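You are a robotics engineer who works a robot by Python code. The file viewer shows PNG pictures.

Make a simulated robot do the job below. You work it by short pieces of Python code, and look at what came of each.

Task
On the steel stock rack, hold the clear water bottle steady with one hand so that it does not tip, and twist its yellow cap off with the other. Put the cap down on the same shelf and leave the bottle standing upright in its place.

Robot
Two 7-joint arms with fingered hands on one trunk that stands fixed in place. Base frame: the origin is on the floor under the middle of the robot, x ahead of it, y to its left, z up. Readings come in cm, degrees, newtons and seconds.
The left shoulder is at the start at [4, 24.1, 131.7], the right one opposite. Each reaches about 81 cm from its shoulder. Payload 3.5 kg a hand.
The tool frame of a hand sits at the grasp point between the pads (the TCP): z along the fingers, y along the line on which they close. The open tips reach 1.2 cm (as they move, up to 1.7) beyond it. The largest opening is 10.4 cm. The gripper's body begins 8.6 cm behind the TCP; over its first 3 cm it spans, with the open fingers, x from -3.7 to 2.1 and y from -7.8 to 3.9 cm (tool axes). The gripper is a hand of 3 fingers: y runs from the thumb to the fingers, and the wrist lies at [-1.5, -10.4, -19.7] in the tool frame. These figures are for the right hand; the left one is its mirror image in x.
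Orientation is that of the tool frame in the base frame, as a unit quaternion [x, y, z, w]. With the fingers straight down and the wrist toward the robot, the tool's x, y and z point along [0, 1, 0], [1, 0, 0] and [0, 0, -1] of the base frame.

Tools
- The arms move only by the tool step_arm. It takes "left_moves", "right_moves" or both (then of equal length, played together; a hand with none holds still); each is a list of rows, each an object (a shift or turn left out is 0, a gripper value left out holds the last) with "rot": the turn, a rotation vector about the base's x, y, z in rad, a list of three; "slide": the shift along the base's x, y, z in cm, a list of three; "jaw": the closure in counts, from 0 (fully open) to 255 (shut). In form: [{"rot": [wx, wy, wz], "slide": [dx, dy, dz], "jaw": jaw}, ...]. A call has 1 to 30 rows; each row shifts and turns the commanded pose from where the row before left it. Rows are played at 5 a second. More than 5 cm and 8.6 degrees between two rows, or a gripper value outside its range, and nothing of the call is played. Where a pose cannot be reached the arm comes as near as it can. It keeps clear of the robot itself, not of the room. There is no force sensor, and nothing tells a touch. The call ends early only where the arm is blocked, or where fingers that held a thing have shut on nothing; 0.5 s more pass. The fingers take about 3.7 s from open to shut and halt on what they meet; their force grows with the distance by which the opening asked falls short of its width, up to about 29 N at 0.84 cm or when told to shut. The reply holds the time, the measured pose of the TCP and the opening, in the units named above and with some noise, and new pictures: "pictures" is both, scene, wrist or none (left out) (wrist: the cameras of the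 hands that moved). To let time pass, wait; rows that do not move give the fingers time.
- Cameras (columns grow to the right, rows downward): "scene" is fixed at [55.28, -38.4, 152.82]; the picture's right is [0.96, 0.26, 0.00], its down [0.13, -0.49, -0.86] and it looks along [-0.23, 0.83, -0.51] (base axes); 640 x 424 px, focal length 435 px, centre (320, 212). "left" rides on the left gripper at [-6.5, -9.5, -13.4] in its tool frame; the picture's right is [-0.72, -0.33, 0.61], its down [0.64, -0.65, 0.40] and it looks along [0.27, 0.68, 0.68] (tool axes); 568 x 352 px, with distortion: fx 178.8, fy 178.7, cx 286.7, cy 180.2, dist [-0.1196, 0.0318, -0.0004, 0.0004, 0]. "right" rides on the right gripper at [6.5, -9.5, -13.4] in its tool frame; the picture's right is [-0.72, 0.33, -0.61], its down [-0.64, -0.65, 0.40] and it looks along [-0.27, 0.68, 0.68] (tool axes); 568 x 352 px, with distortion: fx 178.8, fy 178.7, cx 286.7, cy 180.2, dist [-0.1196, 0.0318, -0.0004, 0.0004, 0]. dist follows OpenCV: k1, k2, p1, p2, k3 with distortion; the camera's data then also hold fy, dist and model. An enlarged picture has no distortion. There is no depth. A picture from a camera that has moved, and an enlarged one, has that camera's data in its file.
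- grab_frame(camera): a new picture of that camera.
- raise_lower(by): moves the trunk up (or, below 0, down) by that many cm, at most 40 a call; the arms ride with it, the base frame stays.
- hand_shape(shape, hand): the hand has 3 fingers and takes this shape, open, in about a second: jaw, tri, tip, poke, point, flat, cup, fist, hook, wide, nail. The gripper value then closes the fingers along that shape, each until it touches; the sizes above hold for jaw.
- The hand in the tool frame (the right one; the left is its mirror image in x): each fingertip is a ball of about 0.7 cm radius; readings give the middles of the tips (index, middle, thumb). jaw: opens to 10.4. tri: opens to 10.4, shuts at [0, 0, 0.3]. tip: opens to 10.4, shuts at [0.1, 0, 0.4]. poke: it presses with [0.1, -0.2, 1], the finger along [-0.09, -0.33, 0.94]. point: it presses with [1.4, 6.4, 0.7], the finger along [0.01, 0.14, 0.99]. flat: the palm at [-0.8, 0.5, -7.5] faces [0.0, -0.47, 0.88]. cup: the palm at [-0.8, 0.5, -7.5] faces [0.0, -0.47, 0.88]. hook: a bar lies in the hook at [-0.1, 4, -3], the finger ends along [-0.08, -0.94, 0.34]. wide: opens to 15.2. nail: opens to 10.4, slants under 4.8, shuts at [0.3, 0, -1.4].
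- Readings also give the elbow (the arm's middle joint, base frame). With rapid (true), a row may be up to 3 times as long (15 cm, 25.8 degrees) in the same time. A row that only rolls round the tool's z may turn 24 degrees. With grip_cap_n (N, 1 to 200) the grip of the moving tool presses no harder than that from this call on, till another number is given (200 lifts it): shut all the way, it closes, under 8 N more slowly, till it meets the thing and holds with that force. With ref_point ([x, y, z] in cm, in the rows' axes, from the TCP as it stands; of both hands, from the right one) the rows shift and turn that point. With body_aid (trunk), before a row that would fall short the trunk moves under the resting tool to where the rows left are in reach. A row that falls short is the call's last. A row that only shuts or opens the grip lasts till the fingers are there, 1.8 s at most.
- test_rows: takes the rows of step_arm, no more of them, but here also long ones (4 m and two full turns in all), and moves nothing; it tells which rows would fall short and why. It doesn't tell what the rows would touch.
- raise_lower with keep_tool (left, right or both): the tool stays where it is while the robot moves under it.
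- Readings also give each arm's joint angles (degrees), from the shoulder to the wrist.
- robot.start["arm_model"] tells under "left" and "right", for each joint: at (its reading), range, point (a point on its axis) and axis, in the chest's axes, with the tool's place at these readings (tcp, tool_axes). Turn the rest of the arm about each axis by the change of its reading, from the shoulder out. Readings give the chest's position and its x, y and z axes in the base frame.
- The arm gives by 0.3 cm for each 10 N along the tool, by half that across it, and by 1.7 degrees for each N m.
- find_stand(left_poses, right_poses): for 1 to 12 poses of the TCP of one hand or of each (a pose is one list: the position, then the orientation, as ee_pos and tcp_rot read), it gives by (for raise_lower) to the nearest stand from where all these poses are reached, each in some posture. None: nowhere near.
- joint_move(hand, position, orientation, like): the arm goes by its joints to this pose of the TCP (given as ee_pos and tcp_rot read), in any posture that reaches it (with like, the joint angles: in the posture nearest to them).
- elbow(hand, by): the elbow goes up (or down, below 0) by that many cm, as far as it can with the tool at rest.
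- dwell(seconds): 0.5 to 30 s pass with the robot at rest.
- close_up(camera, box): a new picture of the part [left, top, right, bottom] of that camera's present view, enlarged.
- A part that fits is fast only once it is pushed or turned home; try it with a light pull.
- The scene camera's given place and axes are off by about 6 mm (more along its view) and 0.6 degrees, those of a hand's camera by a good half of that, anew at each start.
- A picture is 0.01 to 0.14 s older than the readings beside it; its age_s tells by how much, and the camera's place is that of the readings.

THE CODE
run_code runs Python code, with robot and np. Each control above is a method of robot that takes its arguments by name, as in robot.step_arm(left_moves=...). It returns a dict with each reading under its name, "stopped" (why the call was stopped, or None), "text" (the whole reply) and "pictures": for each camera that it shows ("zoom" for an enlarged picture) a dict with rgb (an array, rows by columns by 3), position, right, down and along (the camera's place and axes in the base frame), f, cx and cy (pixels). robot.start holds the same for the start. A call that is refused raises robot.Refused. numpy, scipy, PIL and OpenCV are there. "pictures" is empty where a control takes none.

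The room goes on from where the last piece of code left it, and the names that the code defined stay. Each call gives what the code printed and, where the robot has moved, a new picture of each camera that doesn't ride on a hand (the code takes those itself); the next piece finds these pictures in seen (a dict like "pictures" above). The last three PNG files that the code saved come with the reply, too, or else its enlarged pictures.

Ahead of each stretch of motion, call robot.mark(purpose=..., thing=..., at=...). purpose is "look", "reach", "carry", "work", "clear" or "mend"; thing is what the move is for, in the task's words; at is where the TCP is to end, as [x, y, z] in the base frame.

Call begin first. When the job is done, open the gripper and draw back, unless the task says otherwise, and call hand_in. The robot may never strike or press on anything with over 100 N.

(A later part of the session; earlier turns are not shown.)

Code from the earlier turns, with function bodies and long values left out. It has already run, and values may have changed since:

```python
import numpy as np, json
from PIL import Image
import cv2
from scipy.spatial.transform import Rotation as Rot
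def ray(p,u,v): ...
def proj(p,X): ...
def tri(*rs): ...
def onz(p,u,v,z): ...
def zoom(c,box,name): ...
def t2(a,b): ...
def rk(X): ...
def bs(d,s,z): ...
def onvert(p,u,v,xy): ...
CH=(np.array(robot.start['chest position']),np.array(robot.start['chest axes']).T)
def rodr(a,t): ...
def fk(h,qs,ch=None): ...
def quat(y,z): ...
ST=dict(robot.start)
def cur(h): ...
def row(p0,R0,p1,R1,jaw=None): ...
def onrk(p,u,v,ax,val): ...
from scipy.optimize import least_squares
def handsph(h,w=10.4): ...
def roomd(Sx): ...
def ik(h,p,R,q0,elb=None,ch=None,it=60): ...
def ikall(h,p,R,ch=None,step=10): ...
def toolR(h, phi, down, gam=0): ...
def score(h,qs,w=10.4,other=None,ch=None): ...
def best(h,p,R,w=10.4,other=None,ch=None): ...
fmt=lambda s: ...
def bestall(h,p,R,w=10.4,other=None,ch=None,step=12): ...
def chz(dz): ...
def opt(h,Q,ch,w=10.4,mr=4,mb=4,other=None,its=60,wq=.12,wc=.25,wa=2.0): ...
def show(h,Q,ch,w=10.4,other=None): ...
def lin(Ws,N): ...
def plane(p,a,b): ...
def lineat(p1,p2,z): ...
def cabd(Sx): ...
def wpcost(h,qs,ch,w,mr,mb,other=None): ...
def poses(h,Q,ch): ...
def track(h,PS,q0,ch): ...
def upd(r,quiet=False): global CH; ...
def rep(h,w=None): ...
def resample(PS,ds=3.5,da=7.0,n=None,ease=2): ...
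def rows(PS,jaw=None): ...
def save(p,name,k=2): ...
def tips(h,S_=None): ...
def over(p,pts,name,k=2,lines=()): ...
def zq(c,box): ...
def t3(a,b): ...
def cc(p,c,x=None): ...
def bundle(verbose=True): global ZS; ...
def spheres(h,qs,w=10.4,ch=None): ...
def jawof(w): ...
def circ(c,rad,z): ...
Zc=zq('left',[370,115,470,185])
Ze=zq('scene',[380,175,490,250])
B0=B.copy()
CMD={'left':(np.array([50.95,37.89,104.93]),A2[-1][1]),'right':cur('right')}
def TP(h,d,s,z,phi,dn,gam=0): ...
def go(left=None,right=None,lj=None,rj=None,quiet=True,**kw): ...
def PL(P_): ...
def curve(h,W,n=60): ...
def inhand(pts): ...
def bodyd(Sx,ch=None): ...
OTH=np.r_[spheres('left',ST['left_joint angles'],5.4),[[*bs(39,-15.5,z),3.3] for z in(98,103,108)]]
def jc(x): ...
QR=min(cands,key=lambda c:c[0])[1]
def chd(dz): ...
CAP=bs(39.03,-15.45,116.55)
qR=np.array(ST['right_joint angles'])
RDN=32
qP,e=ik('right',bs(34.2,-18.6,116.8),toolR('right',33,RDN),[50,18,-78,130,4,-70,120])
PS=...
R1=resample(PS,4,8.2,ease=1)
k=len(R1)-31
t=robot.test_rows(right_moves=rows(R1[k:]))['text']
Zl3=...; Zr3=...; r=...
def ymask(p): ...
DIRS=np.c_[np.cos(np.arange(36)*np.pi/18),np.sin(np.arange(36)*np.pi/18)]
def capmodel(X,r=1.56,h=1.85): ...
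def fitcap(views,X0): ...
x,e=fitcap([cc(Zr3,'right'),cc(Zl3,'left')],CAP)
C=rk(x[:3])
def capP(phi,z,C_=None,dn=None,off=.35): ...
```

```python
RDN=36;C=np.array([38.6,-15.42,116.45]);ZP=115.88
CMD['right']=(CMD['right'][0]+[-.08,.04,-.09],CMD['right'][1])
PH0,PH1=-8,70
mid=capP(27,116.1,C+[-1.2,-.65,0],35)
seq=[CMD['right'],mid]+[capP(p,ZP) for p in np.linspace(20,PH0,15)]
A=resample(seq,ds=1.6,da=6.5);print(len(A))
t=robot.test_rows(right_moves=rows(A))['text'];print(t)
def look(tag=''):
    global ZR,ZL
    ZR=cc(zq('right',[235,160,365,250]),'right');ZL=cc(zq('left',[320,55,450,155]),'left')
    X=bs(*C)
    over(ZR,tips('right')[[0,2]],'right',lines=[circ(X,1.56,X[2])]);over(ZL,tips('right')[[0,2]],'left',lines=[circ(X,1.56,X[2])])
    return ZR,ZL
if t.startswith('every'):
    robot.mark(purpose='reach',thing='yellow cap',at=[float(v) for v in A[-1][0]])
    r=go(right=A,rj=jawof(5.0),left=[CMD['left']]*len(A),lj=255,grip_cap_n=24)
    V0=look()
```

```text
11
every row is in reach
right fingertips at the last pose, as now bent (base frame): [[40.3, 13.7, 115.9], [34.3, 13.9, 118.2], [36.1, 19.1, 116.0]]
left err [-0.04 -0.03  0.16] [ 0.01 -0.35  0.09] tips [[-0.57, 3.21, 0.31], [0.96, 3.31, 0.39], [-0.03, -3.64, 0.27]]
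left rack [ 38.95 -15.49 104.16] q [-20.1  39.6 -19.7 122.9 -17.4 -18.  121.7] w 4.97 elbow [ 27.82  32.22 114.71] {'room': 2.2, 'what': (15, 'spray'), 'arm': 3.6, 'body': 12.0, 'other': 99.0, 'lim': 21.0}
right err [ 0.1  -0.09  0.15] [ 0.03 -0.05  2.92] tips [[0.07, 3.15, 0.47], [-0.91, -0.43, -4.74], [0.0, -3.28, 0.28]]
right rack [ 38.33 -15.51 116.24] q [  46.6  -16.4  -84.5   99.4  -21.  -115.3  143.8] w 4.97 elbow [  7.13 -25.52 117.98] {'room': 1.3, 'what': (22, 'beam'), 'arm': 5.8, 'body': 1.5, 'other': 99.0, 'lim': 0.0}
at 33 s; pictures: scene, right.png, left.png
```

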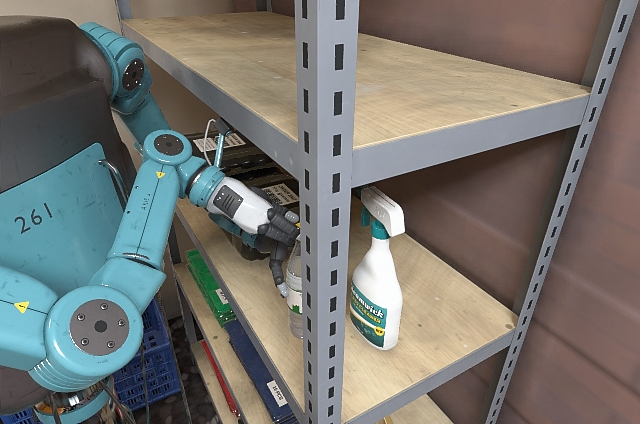

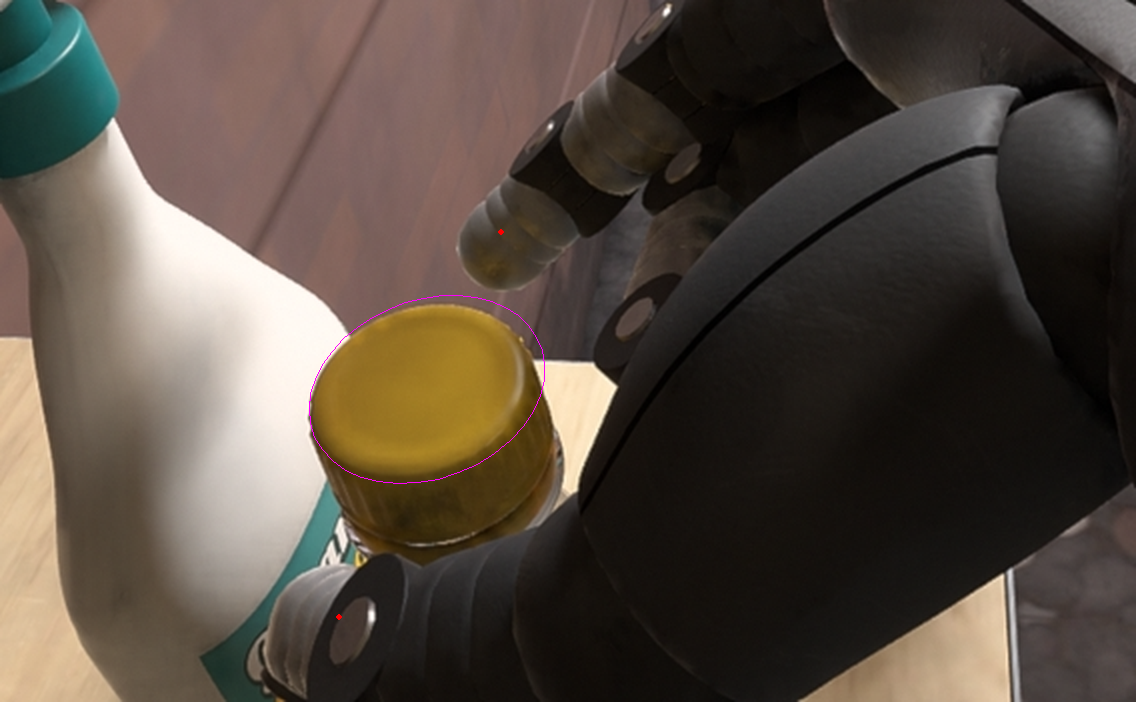

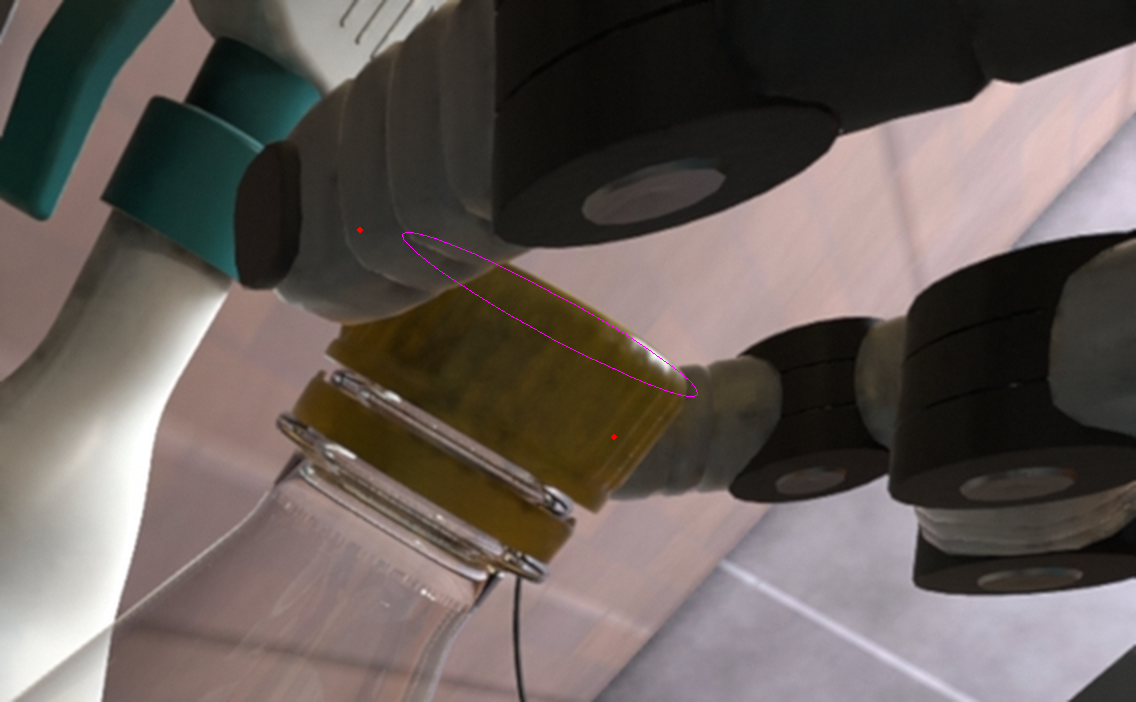

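```python
def cmdtips(h):
    o=[]
    for k in np.arange(-.04,.05,.02):
        r=robot.test_rows(**{h+'_moves':[{'slide':[k,k,k]}]});o.append(np.array(r[h+' fingertips at the last pose, as now bent (base frame)'])-k)
    return np.mean(o,0)
T=cmdtips('right');print(T);print('from CMD',CMD['right'][1].apply(ST['right_fingertips'])+CMD['right'][0]);print('meas',tips('right'))
def yaw(T):v=T[0]-T[2];return np.degrees(np.arctan2(v[1],v[0]))+45
print(yaw(T),yaw(CMD['right'][1].apply(ST['right_fingertips'])),yaw(tips('right')))
print('cap',rk(tri(ray(ZR,421/2,392/2),ray(ZL,546/2,315/2))[0]))
i_=tri(ray(ZR,502/2,246/2),ray(ZL,622/2,437/2))[0];t_=tri(ray(ZR,338/2,637/2),ray(ZL,358/2,218/2))[0];print(rk(i_),rk(t_),rk((i_+t_)/2),rk(tips('right')[[0,2]].mean(0)))
```

```text
[[ 40.3   13.94 115.98]
 [ 34.42  13.72 118.26]
 [ 36.08  18.88 116.06]]
from CMD [[ 40.2   13.96 115.87]
 [ 34.22  13.93 118.14]
 [ 36.18  18.98 115.92]]
meas [[ 40.41  13.98 116.02]
 [ 34.44  13.65 118.29]
 [ 36.14  18.79 116.08]]
-4.4943576526320115 -6.2642089520706605 -3.345781349223259
cap [ 38.58 -15.3  116.44]
[ 38.33 -18.38 116.05] [ 38.75 -12.   116.11] [ 38.54 -15.19 116.08] [ 38.65 -15.48 116.05]
at 33 s; pictures: scene
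```

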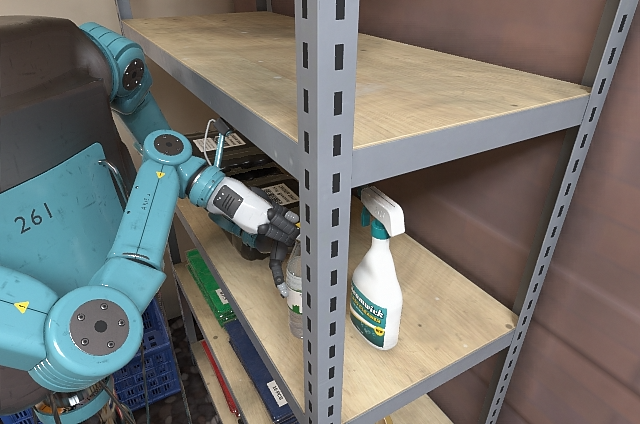

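```python
def sync(h):
    R=cur(h)[1];p=(cmdtips(h)-R.apply(ST[h+'_fingertips'])).mean(0);print('sync',h,p-CMD[h][0],np.degrees((R*CMD[h][1].inv()).as_rotvec()));return p,R
CMD['right']=sync('right');C=np.array([38.62,-15.46,116.45]);PH0=-4
P0=capP(PH0,ZP)
robot.mark(purpose='reach',thing='yellow cap',at=[float(v) for v in P0[0]])
r=go(right=[CMD['right'],P0,P0],rj=255,grip_cap_n=29)
V1=look()
Zs4=zq('scene',[240,215,345,345]);over(cc(Zs4,'scene'),[],'scene')
```

```text
sync right [ 0.03 -0.05  0.13] [ 0.03 -0.05  2.92]
right err [-0.06 -0.03  0.05] [ 0.13  0.1  -0.06] tips [[0.04, 2.29, 0.44], [-0.91, -0.43, -4.74], [-0.01, -2.46, 0.28]]
right rack [ 38.28 -15.42 116.14] q [  46.6  -15.7  -84.5  100.1  -20.6 -114.3  143.5] w 3.39 elbow [  7.18 -25.67 117.86] {'room': 1.4, 'what': (22, 'beam'), 'arm': 6.0, 'body': 1.6, 'other': 99.0, 'lim': 1.0}
at 34 s; pictures: scene, right.png, left.png, scene.png
```

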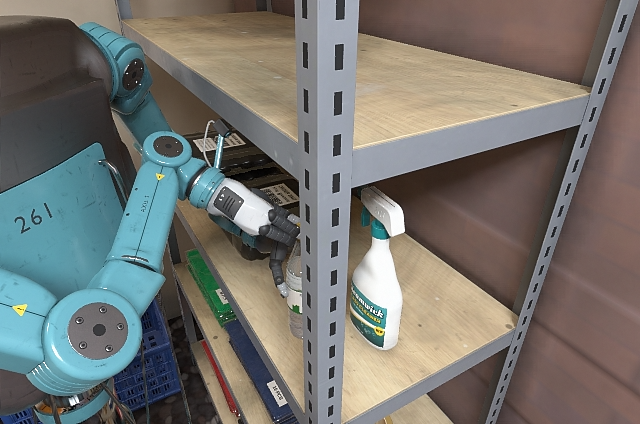

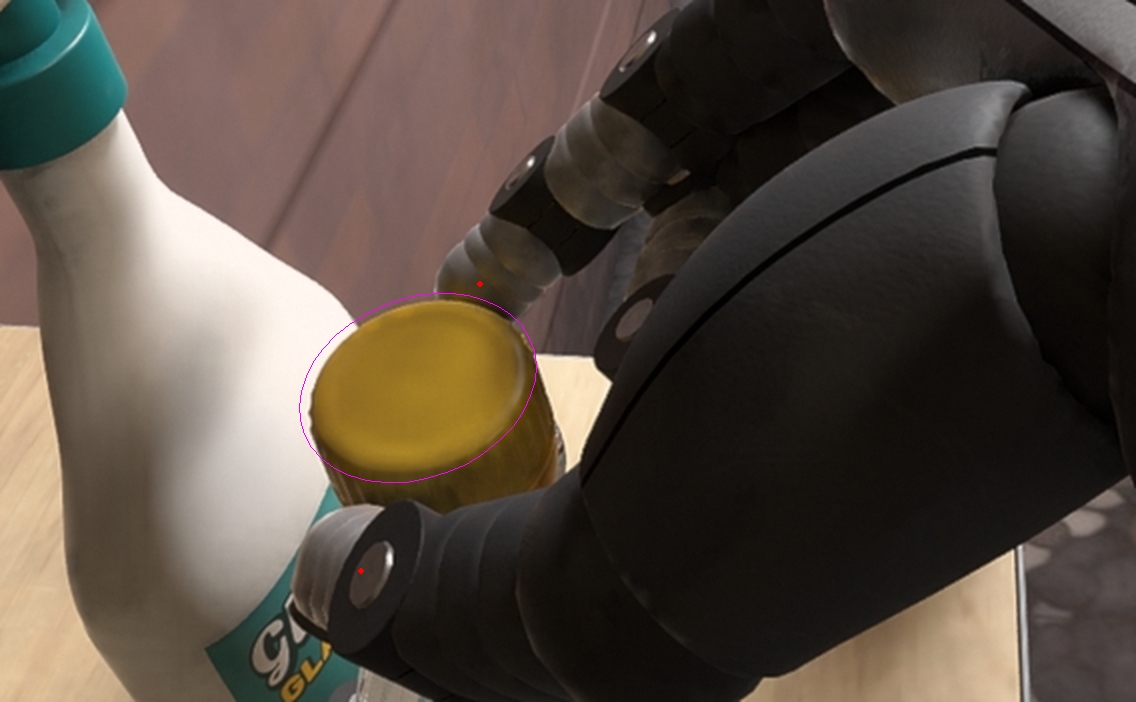

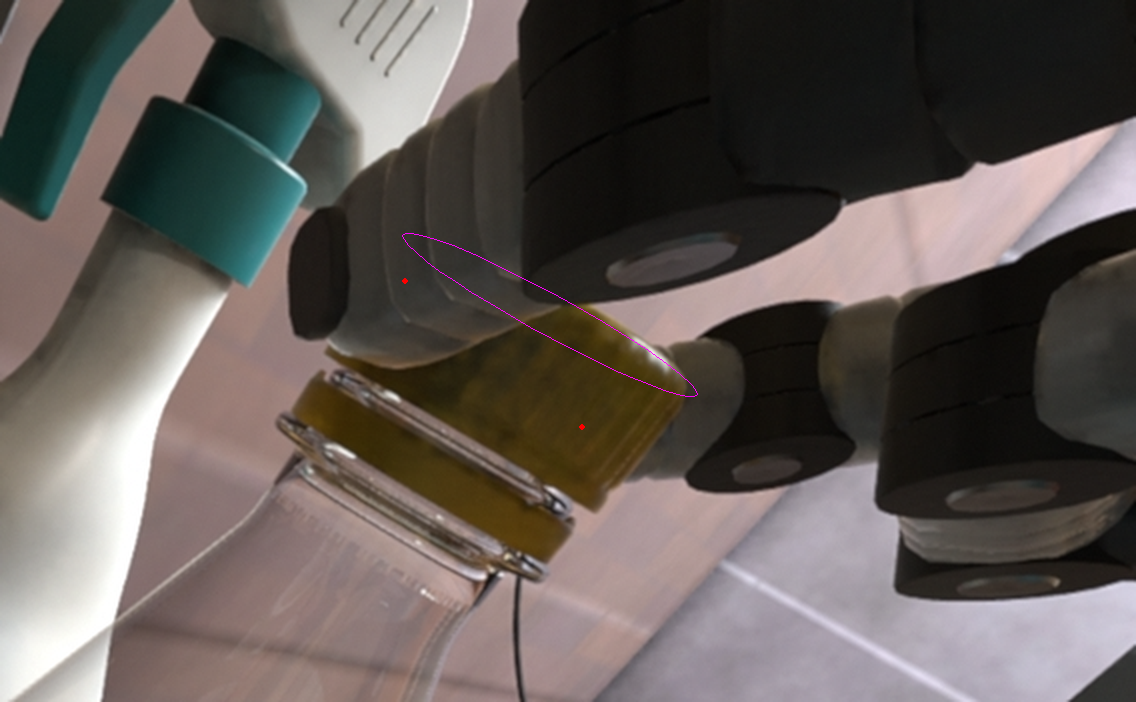

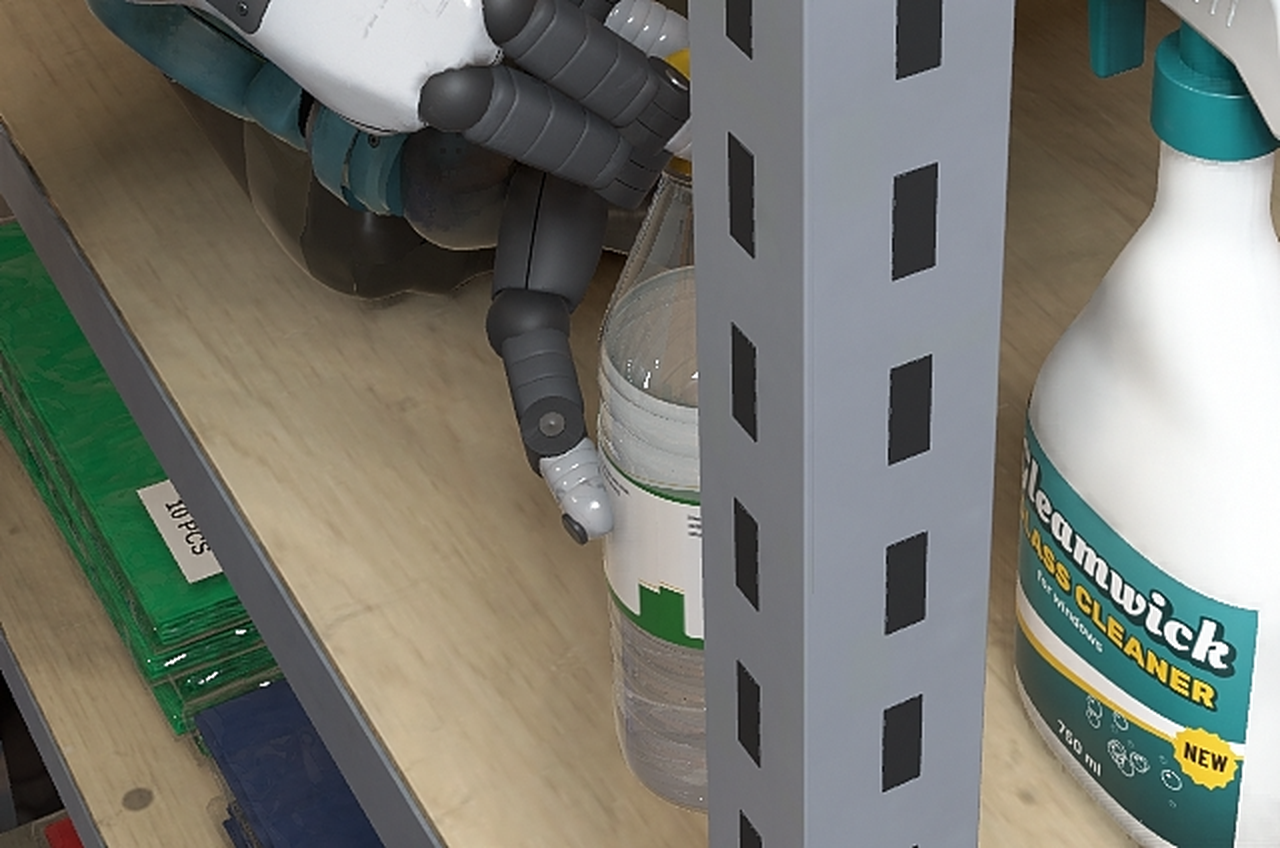

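```python
def arc(a,b,z0,z1,da=8.0,ease=1):
    return resample([capP(p,z) for p,z in zip(np.linspace(a,b,30),np.linspace(z0,z1,30))],da=da,ease=ease)
A=[CMD['right']]+arc(PH0,68,ZP,ZP+.04,da=7,ease=2)
robot.mark(purpose='work',thing='yellow cap',at=[float(v) for v in A[-1][0]])
r=go(right=A,rj=255);rep('left');print(ST['left_fingertips'])
V2=look()
Zs5=zq('scene',[170,165,410,345]);over(cc(Zs5,'scene'),[],'scene')
```

```text
right err [-0.05 -0.12  0.03] [ 0.04  0.09 -0.17] tips [[0.07, 0.98, 0.41], [-0.87, -0.39, -4.92], [-0.05, -0.53, 0.24]]
right rack [ 38.4  -15.77 116.16] q [ 71.7  18.9 -89.1 105.3  42.1 -31.7  98.8] w 0.54 elbow [ -0.38 -43.8  127.89] {'room': 2.4, 'what': (9, 'post'), 'arm': 3.9, 'body': 15.5, 'other': 99.0, 'lim': 39.0}
left rack [ 39.11 -15.31 104.22] q [-20.6  39.8 -19.2 123.2 -17.3 -17.7 122. ] w 4.87 elbow [ 27.87  32.58 114.52] {'room': 2.2, 'what': (15, 'spray'), 'arm': 3.6, 'body': 12.1, 'other': 99.0, 'lim': 21.0}
[[-0.62, 3.27, 0.41], [0.96, 3.31, 0.39], [-0.08, -3.51, 0.24]]
at 37 s; pictures: scene, right.png, left.png, scene.png
```

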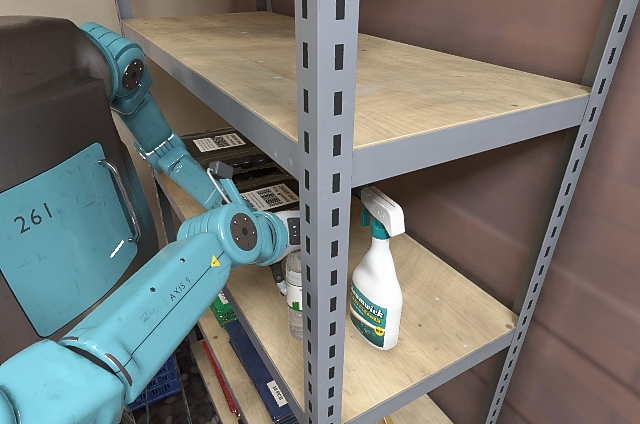

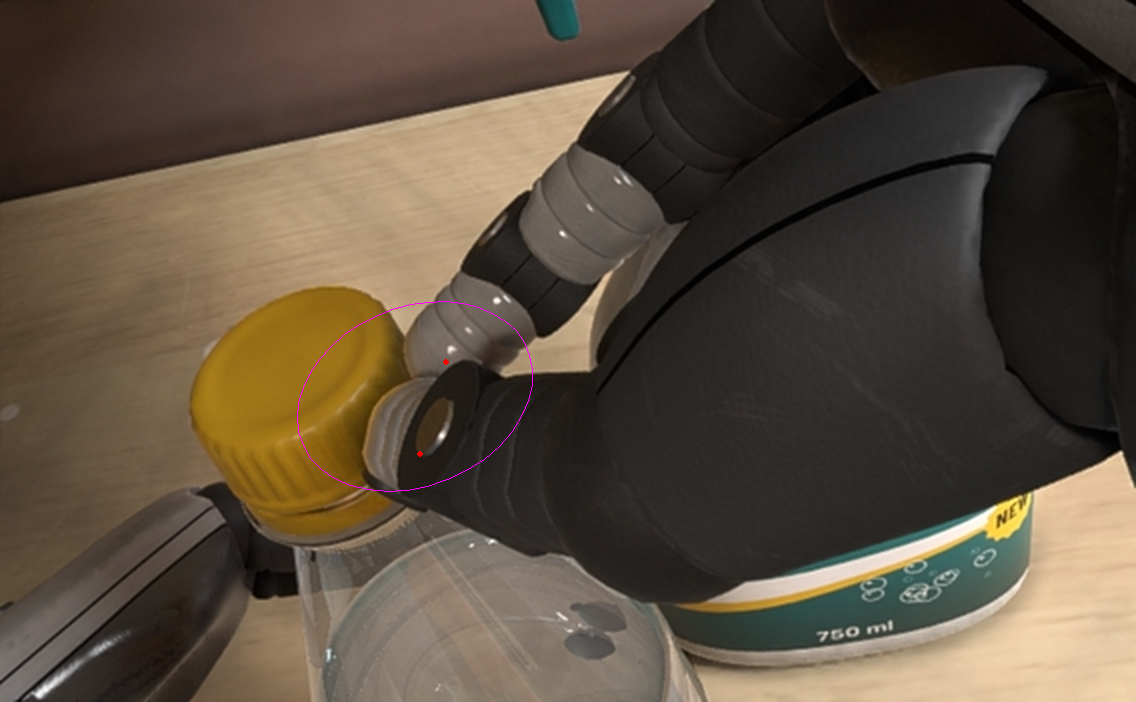

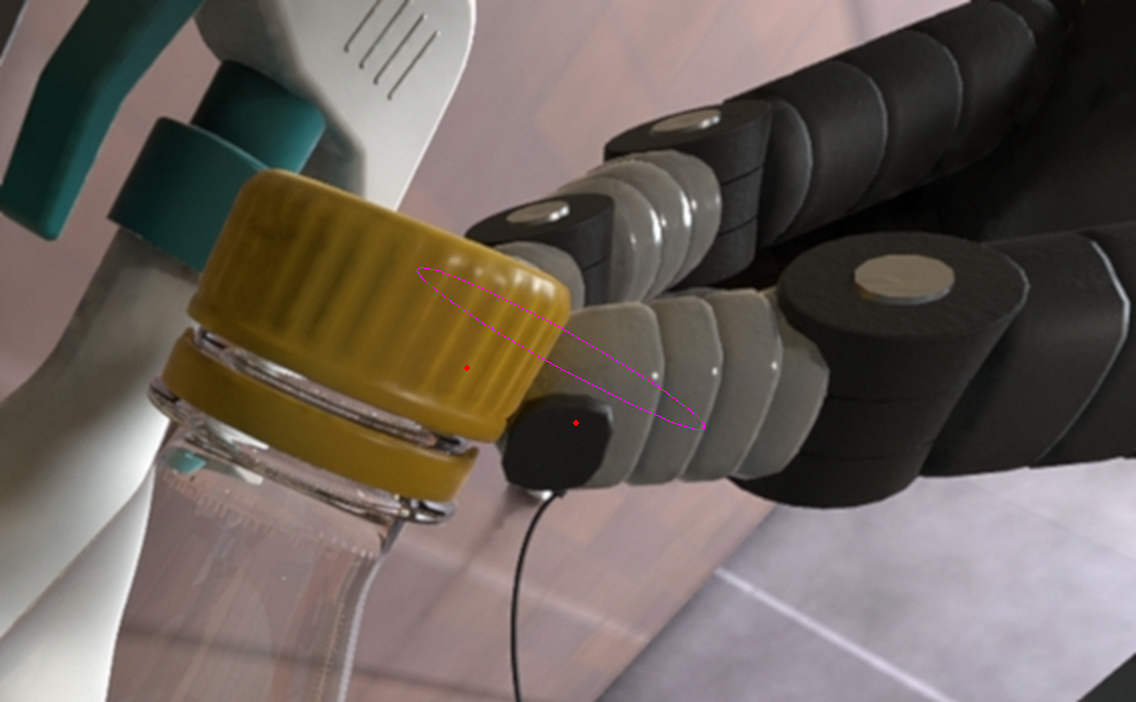

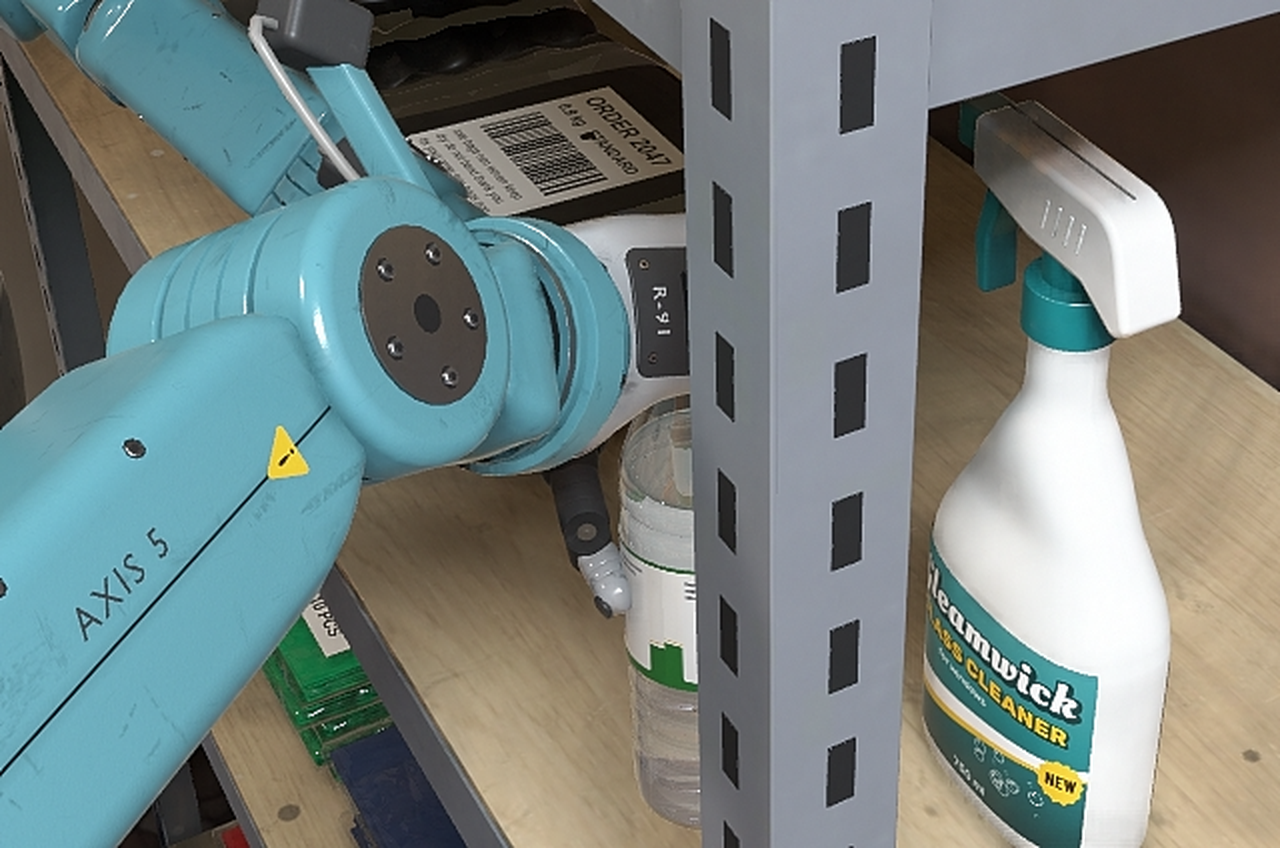

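```python
def handsph(h,w=10.4):
    o=w/2+.7
    L=[(-1.5,-7.1,-15.3,3.6),(-1.2,-4.5,-12,3.4),(-.8,-1.8,-10,2.9),(-.5,1,-8.7,2.5),(-.3,2.8,-7.5,2.0),
       (-.3,.35*o+3.4,-4,1.9),(-.3,.8*o+1.2,-1.2,1.6),(.6,o,.3,.75),(-1.1,o,.4,.75),(0,-o,.2,.8),(0,-.8*o-.6,-1.9,1.1),(0,-.4*o-1.6,-5,1.5),(0,-3,-8,2),(6.82,-10.3,-14.2,1.55),(3.5,-8.5,-14.3,1.5)]
    L=np.array(L)
    if h=='left':L[:,0]*=-1
    return L
print('cap now',rk(tri(ray(ZR,287/2,362/2),ray(ZL,415/2,232/2))[0]))
phis=list(range(-10,101,10));print(' '*16,' '.join('%4d'%p for p in phis))
for st in [(38.6,-15.5),(36.5,-16),(35,-14),(35,-16),(35,-18)]:
  for dn in [45,50,55,62]:
    o=[];wh=[]
    for phi in phis:
        p,R=capP(phi,115.95,st,dn,.3)
        b=bestall('right',p,R.as_matrix(),5,None,None,5)
        o.append('   -' if b is None else '%4.1f'%b[0])
        if b: 
            s=b[2];k=np.argmin([s['room'],s['body']-1,s['other']-1,s['lim']]);wh.append('%4s'%[s['what'][1][:2]+str(s['what'][0]),'body','oth','lim'][k])
        else: wh.append('    ')
    print('%-12s%4d'%(st,dn),' '.join(o));print(' '*16,' '.join(wh))
```

```text
cap now [ 39.56 -13.67 116.53]
                  -10    0   10   20   30   40   50   60   70   80   90  100
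(38.6, -15.5)  45    -  0.4  0.4  0.5  0.9  1.6  2.0  2.3  2.2  0.5 -2.5 -3.7
                      be22 be22 be22 be22 be22 be22 be22 be22  po8  po8  po8
(38.6, -15.5)  50    -  0.6  0.0  0.0  0.0  0.5  1.1  1.5  1.6  0.9 -2.0 -3.9
                      be22 be22 be22 be22 be22 be22 be22 be22  be8  po8  po8
(38.6, -15.5)  55    -  0.4  0.1 -0.3 -0.3 -0.2  0.2  0.7  1.0  0.2 -1.6 -3.2
                       be8 be22 be22 be22 be22 be22 be22 be22  be8  be8  po8
(38.6, -15.5)  62    - -1.9 -0.2  0.2 -0.5 -0.5 -0.5 -0.2  0.3 -0.4 -2.2 -4.1
                       be8  be8 be22 be22 be22 be22 be22 be22  be8  be8  be8
(36.5, -16)   45    -  0.4  0.6  1.5  2.5  3.4  3.9  4.2  3.6  1.2 -0.8 -3.2
                      be22 be22 be22 be22 be22 be22 be22  po9  po9  po9  po8
(36.5, -16)   50  0.5  0.0  0.0  0.4  1.3  2.3  3.0  3.4  3.5  1.9 -0.3 -2.9
                 be22 be22 be22 be22 be22 be22 be22 be22 be22  po9  po8  po8
(36.5, -16)   55    - -0.1 -0.3 -0.3  0.2  1.2  2.0  2.6  2.8  2.1  0.2 -2.7
                      be22 be22 be22 be22 be22 be22 be22  be9  be9  po8  po8
(36.5, -16)   62    -  0.2 -0.1 -0.5 -0.5 -0.1  0.8  1.7  1.6  1.0 -0.1 -2.1
                       be8 be22 be22 be22 be22 be22 be22  be9  be9  be8  be8
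(35, -14)     45    - -1.5 -1.4  0.2  2.3  4.6  5.3  5.6  5.5  3.7  1.4 -1.7
                      body body body body body be22 be22 be22  po9  po8  po8
(35, -14)     50    - -0.5 -0.3  0.9  2.6  3.7  4.4  4.8  4.7  3.7  1.8 -1.2
                      body body body body be22 be22 be22  be9  be9  po8  po8
(35, -14)     55    - -0.3 -0.3  0.3  1.5  2.6  3.5  4.1  3.8  2.9  1.6 -0.6
                      be22 be22 be22 be22 be22 be22 be22  be9  be9  be8  be8
(35, -14)     62    -  0.1 -0.5 -0.5 -0.1  1.1  2.2  3.1  2.7  1.8  1.0 -0.6
                      be22 be22 be22 be22 be22 be22 be22  be9  be9  be9  be8
(35, -16)     45  0.1 -0.6 -0.2  1.8  3.7  4.8  5.3  5.6  4.4  2.1 -0.2 -1.9
                 body body body body body be22 be22 be22 po10  po9  po9  po9
(35, -16)     50  0.0  0.0  0.3  1.5  2.7  3.7  4.4  4.8  4.7  2.7  0.5 -1.4
                 be22 be22 be22 be22 be22 be22 be22 be22  be9  po9  po9  po8
(35, -16)     55  0.1 -0.3 -0.3  0.3  1.5  2.6  3.5  4.1  3.8  2.9  1.4 -1.2
                 be22 be22 be22 be22 be22 be22 be22 be22  be9  be9  po9  po8
(35, -16)     62 -0.2  0.1 -0.5 -0.5 -0.1  1.1  2.2  3.1  2.7  1.8  1.0 -0.6
                  be8 be22 be22 be22 be22 be22 be22 be22  be9  be9  be9  be8
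(35, -18)     45  0.4  0.3  1.4  2.8  3.9  4.8  4.6  4.0  2.5  0.9 -1.5 -3.8
                 be22 body body be22 be22 be22 po12 po11 po10 po10  po9  po9
(35, -18)     50  0.0  0.0  0.3  1.5  2.7  3.7  4.4  4.5  3.0  1.3 -1.0 -3.0
                 be22 be22 be22 be22 be22 be22 be22 po11 po10  po9  po9  po9
(35, -18)     55  0.1 -0.3 -0.3  0.3  1.5  2.6  3.5  4.1  3.6  1.8 -0.3 -2.0
                 be22 be22 be22 be22 be22 be22 be22 be22 po10  po9  po9  po9
(35, -18)     62 -0.2  0.1 -0.5 -0.5 -0.1  1.1  2.2  3.1  2.7  1.8  1.0 -0.9
                  be8 be22 be22 be22 be22 be22 be22 be22  be9  be9  po9  po8
at 37 s; pictures: none, as the robot has not moved
```

```python
RDN=52
seq=[CMD['right'],capP(60,116.0,(37.3,-17.3),39),capP(50,116.3,(35.8,-17.8),45),capP(40,116.8,(34.2,-17.2),RDN,.3)]
A=resample(seq,ds=1.1,da=6)
show('right',track('right',A,ST['right_joint angles'],CH),CH,1)
show('right',track('right',A,ST['right_joint angles'],CH)[-1:],CH,10.4)
t=robot.test_rows(right_moves=rows(A))['text'];print(t)
ok=min(score('right',x,1)['room'] for x in track('right',A,ST['right_joint angles'],CH))>1.8
if ok and t.startswith('every'):
    robot.mark(purpose='mend',thing='yellow cap',at=[float(v) for v in A[-1][0]])
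    r=go(right=A);rep('left');print(ST['left_fingertips'])
    Zr4=cc(zq('right',[165,125,425,295]),'right');Zl4=cc(zq('left',[200,60,500,300]),'left')
    X=bs(*C);ls=[circ(X,1.56,116.45),circ(X,3.2,105.7),circ(X,3.0,ZS)]
    over(Zr4,tips('right'),'right',lines=ls);over(Zl4,tips('right'),'left',lines=ls)
    over(cc(zq('scene',[240,215,345,345]),'scene'),[],'scene',lines=ls)
    x,e=fitcap([Zr4,Zl4],X);print(rk(x[:3]),x,e)
```

```text
0 [ 72  19 -89 105  42 -32  99] tcp [ 38.5 -15.7 116.1] wr [ 23. -27. 126.] el [ -0. -44. 128.] room 2.6 (9, 'post') body 15.5 oth 99.0
1 [ 71  19 -88 106  40 -33 100] tcp [ 38.3 -16.  116.1] wr [ 22. -27. 127.] el [ -0. -44. 127.] room 2.8 (9, 'post') body 15.6 oth 99.0
2 [ 70  20 -87 109  37 -37 102] tcp [ 37.9 -16.5 116.2] wr [ 21. -27. 127.] el [ -1. -44. 127.] room 3.2 (9, 'post') body 15.6 oth 99.0
3 [ 68  21 -86 112  33 -42 106] tcp [ 37.4 -17.2 116.2] wr [ 20. -27. 127.] el [ -2. -44. 126.] room 3.6 (10, 'post') body 15.3 oth 99.0
4 [ 67  21 -85 115  29 -50 110] tcp [ 36.7 -17.7 116.3] wr [ 19. -25. 128.] el [ -2. -44. 126.] room 4.2 (10, 'post') body 14.3 oth 99.0
5 [ 67  20 -84 118  26 -59 114] tcp [ 36.1 -17.9 116.5] wr [ 18. -24. 129.] el [ -1. -44. 126.] room 4.5 (22, 'beam') body 12.6 oth 99.0
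6 [ 68  18 -84 121  24 -68 117] tcp [ 35.4 -17.9 116.6] wr [ 18. -22. 130.] el [ -0. -43. 126.] room 4.4 (22, 'beam') body 10.8 oth 99.0
7 [ 68  15 -84 123  23 -77 120] tcp [ 34.7 -17.6 116.8] wr [ 17. -20. 131.] el [  1. -42. 126.] room 4.1 (22, 'beam') body 9.1 oth 99.0
8 [ 69  13 -85 123  23 -83 122] tcp [ 34.3 -17.4 117. ] wr [ 17. -19. 131.] el [  2. -42. 126.] room 3.9 (22, 'beam') body 8.0 oth 99.0
9 [ 69  12 -85 124  23 -86 123] tcp [ 34.1 -17.3 117. ] wr [ 17. -18. 132.] el [  3. -41. 127.] room 3.8 (22, 'beam') body 7.4 oth 99.0
0 [ 69  12 -85 124  23 -86 123] tcp [ 34.1 -17.3 117. ] wr [ 17. -18. 132.] el [  3. -41. 127.] room 3.8 (22, 'beam') body 7.4 oth 99.0
every row is in reach
right fingertips at the last pose, as now bent (base frame): [[37.3, 12.1, 116.8], [35.6, 8.3, 120.4], [35.8, 12.0, 116.9]]
STOPPED time_s: 39.4
left_ee_pos: [38.38, 16.59, 104.44]
left_tcp_rot: [0.418, 0.712, -0.287, 0.486]
left_width: 4.87
left_shape: jaw
left_fingertips: [[-0.56, 3.23, 0.42], [1.07, 3.18, 0.46], [0.04, -3.56, 0.25]]
left_joint angles: [-20.2, 39.6, -19.6, 123.3, -17.1, -18.0, 121.9]
left_elbow: [-3.44, 42.65, 114.83]
right_ee_pos: [37.69, 12.27, 116.47]
right_tcp_rot: [0.633, 0.676, 0.255, -0.277]
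right_width: 0.01
right_shape: tip
right_fingertips: [[0.16, 0.69, 0.37], [-0.79, -0.47, -5.26], [-0.03, -0.38, 0.27]]
right_joint angles: [67.1, 18.2, -83.5, 120.8, 24.2, -67.3, 116.4]
right_elbow: [29.93, -30.62, 125.87]
right joints allow a turn about the tool's z of: [90.0, -360.0]
trunk travel left (down, up): [-47.2, 28.2]
chest position: [1.07, -0.09, 137.77]
chest axes: [[0.9995, 0.0, -0.0309], [0.0, 1.0, 0.0002], [0.0309, -0.0002, 0.9995]]
stopped in row 7 (right hand): the held thing left the tool; the commanded pose is now the measured one
right err [ 1.36  0.43 -0.57] [6.26 0.28 8.87] tips [[0.16, 0.69, 0.37], [-0.79, -0.47, -5.26], [-0.03, -0.38, 0.27]]
right rack [ 35.33 -17.97 116.47] q [ 67.1  18.2 -83.5 120.8  24.2 -67.3 116.4] w 0.01 elbow [ -0.49 -42.82 125.87] {'room': 4.6, 'what': (22, 'beam'), 'arm': 8.7, 'body': 10.9, 'other': 99.0, 'lim': 23.0}
left rack [ 38.87 -15.41 104.44] q [-20.2  39.6 -19.6 123.3 -17.1 -18.  121.9] w 4.87 elbow [ 27.73  32.59 114.83] {'room': 2.4, 'what': (15, 'spray'), 'arm': 3.6, 'body': 11.9, 'other': 99.0, 'lim': 21.0}
[[-0.56, 3.23, 0.42], [1.07, 3.18, 0.46], [0.04, -3.56, 0.25]]
[ 39.08 -14.4  116.59] [ 37.82  17.45 116.59   1.47   1.91] 0.062221899900410924
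at 39 s; pictures: scene, right.png, left.png, scene.png
```

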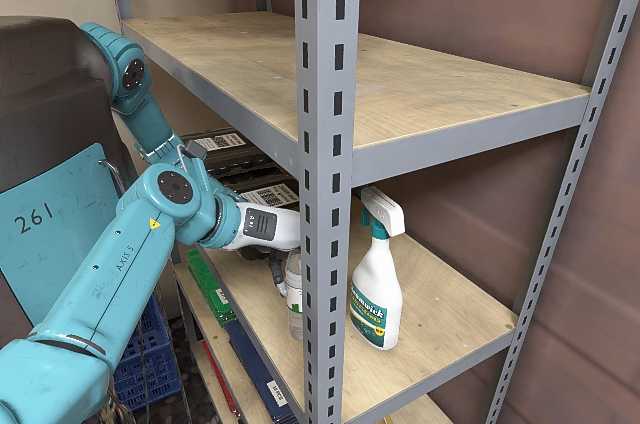

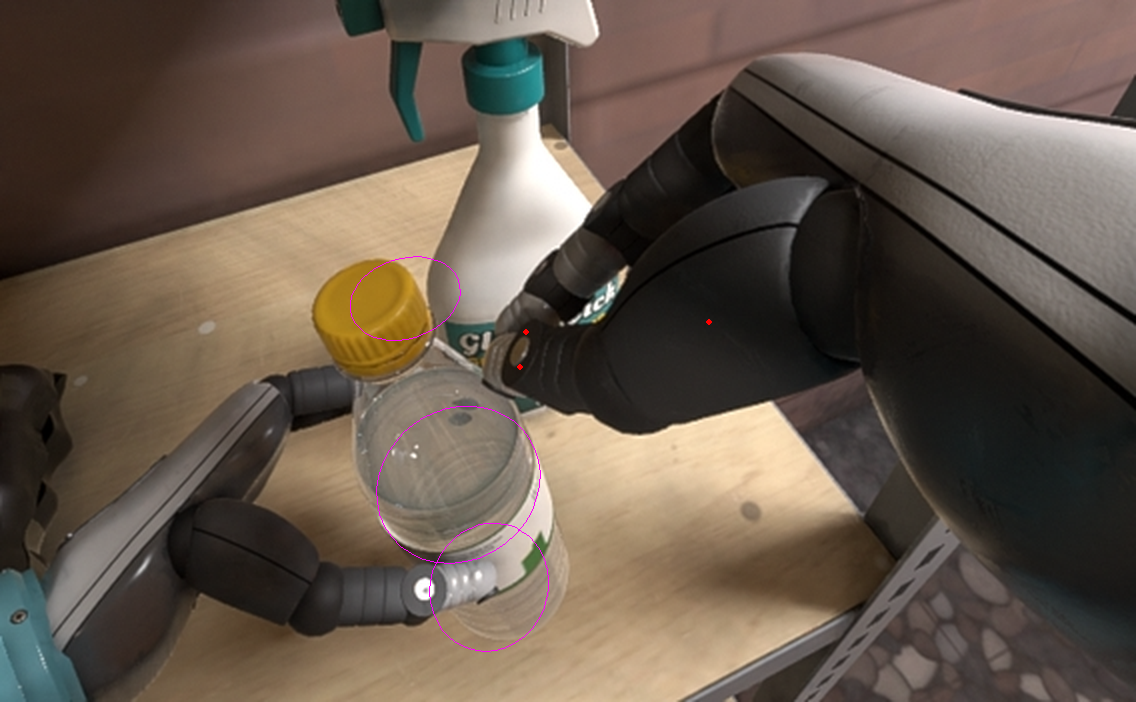

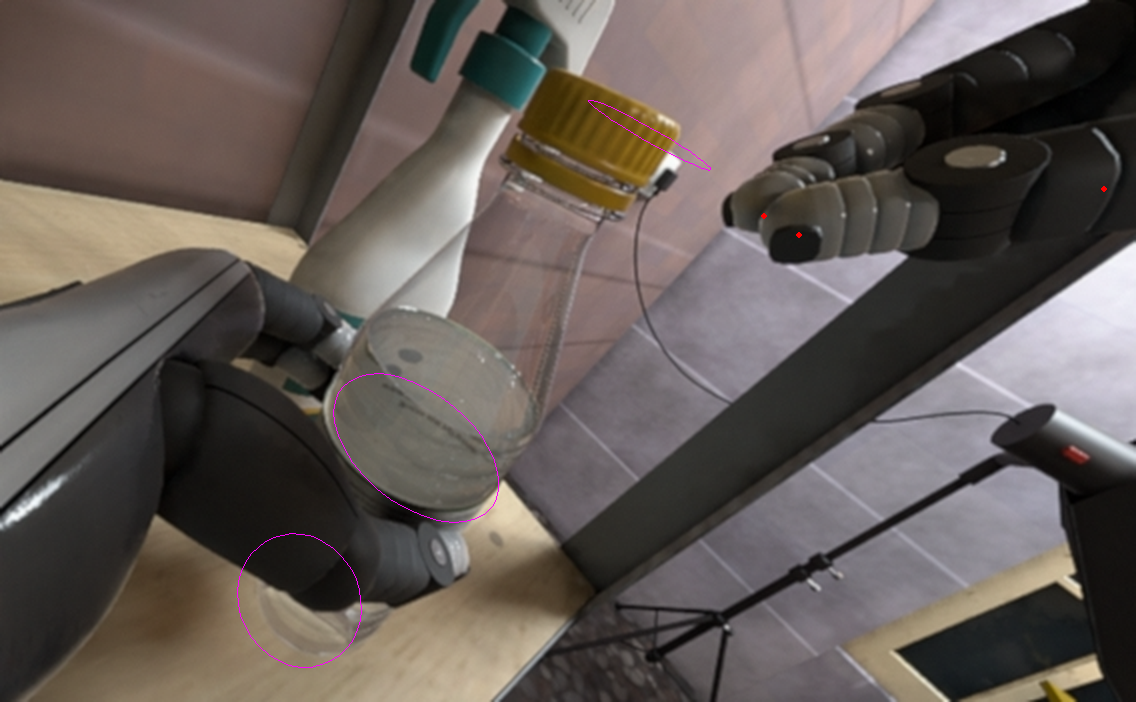

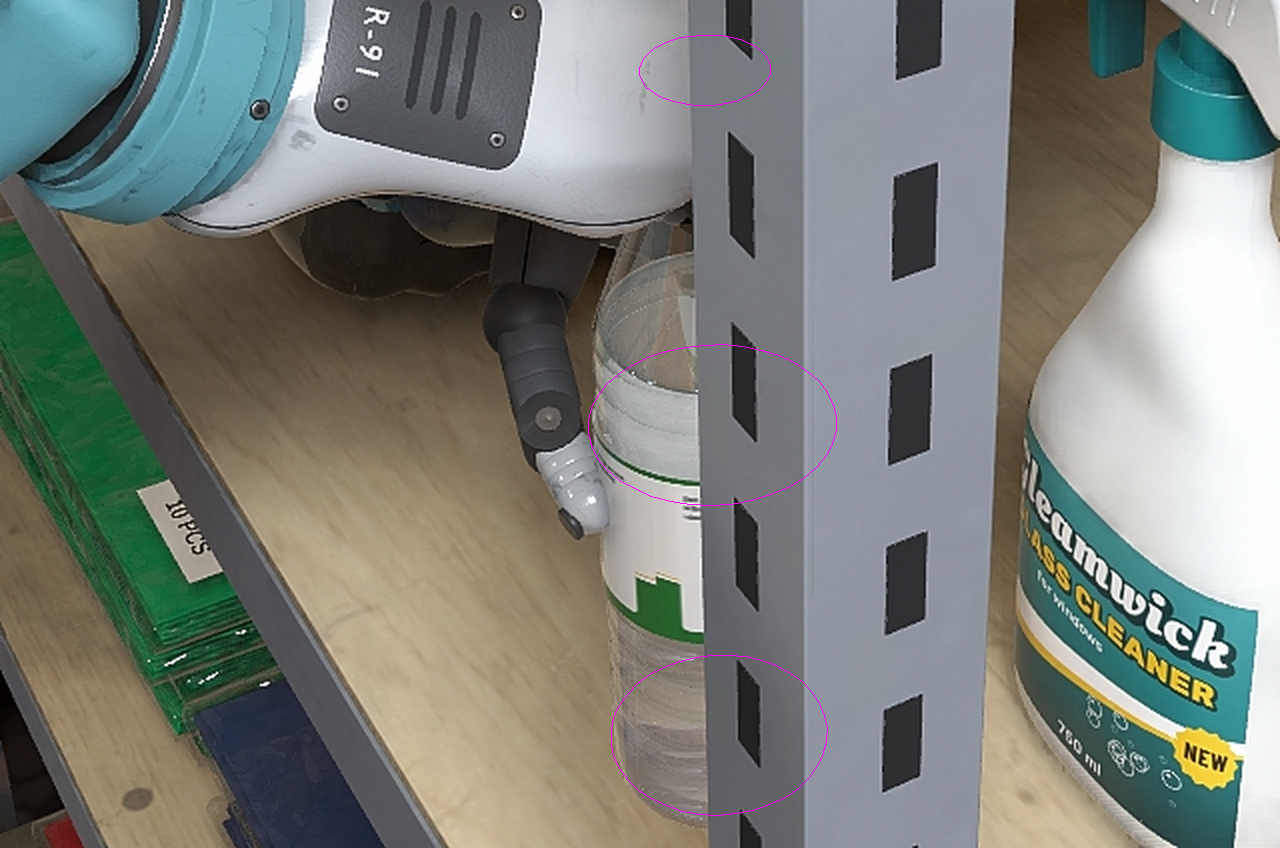

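```python
CMD['right']=sync('right');CMD['left']=sync('left')
bb=onz(Zr4,507/2,573/2,ZS+.4);print('base',rk(bb),'cap',rk(x[:3]));axb=(x[:3]-bb)/np.linalg.norm(x[:3]-bb);print('tilt',np.degrees(rk(axb)[:2]))
print('water',rk(tri(ray(Zr4,439/2,438/2),ray(Zl4,450/2,375/2))[0]))
def rect(p,X,ax=(0,0,1),S_=130):
    ax=np.array(ax,float);v=X-p['position'];e=np.cross(v,ax);e/=np.linalg.norm(e)
    a,b=np.meshgrid(np.arange(-2.1,2.1,1/S_),np.arange(1.0,-2.8,-1/S_));uv=proj(p,X+a.reshape(-1,1)*e+b.reshape(-1,1)*ax)-.5
    im=cv2.remap(np.ascontiguousarray(p['rgb']),uv[:,0].reshape(a.shape).astype('f'),uv[:,1].reshape(a.shape).astype('f'),cv2.INTER_CUBIC)
    return (255*(im/255.)**.7).astype(np.uint8)
ZL5=cc(zq('left',[320,55,450,155]),'left')
Image.fromarray(np.hstack([rect(V0[1],bs(*C)),rect(ZL5,x[:3],axb)])).save('cmp.png')
```

```text
sync right [-0.03  0.12  0.13] [0. 0. 0.]
sync left [-0.05 -0.17  0.26] [-0.69 -0.23  0.07]
base [ 38.56 -16.42  95.07] cap [ 39.08 -14.4  116.59]
tilt [1.36 5.35]
water [ 38.94 -15.19 108.43]
at 39 s; pictures: scene, cmp.png
```

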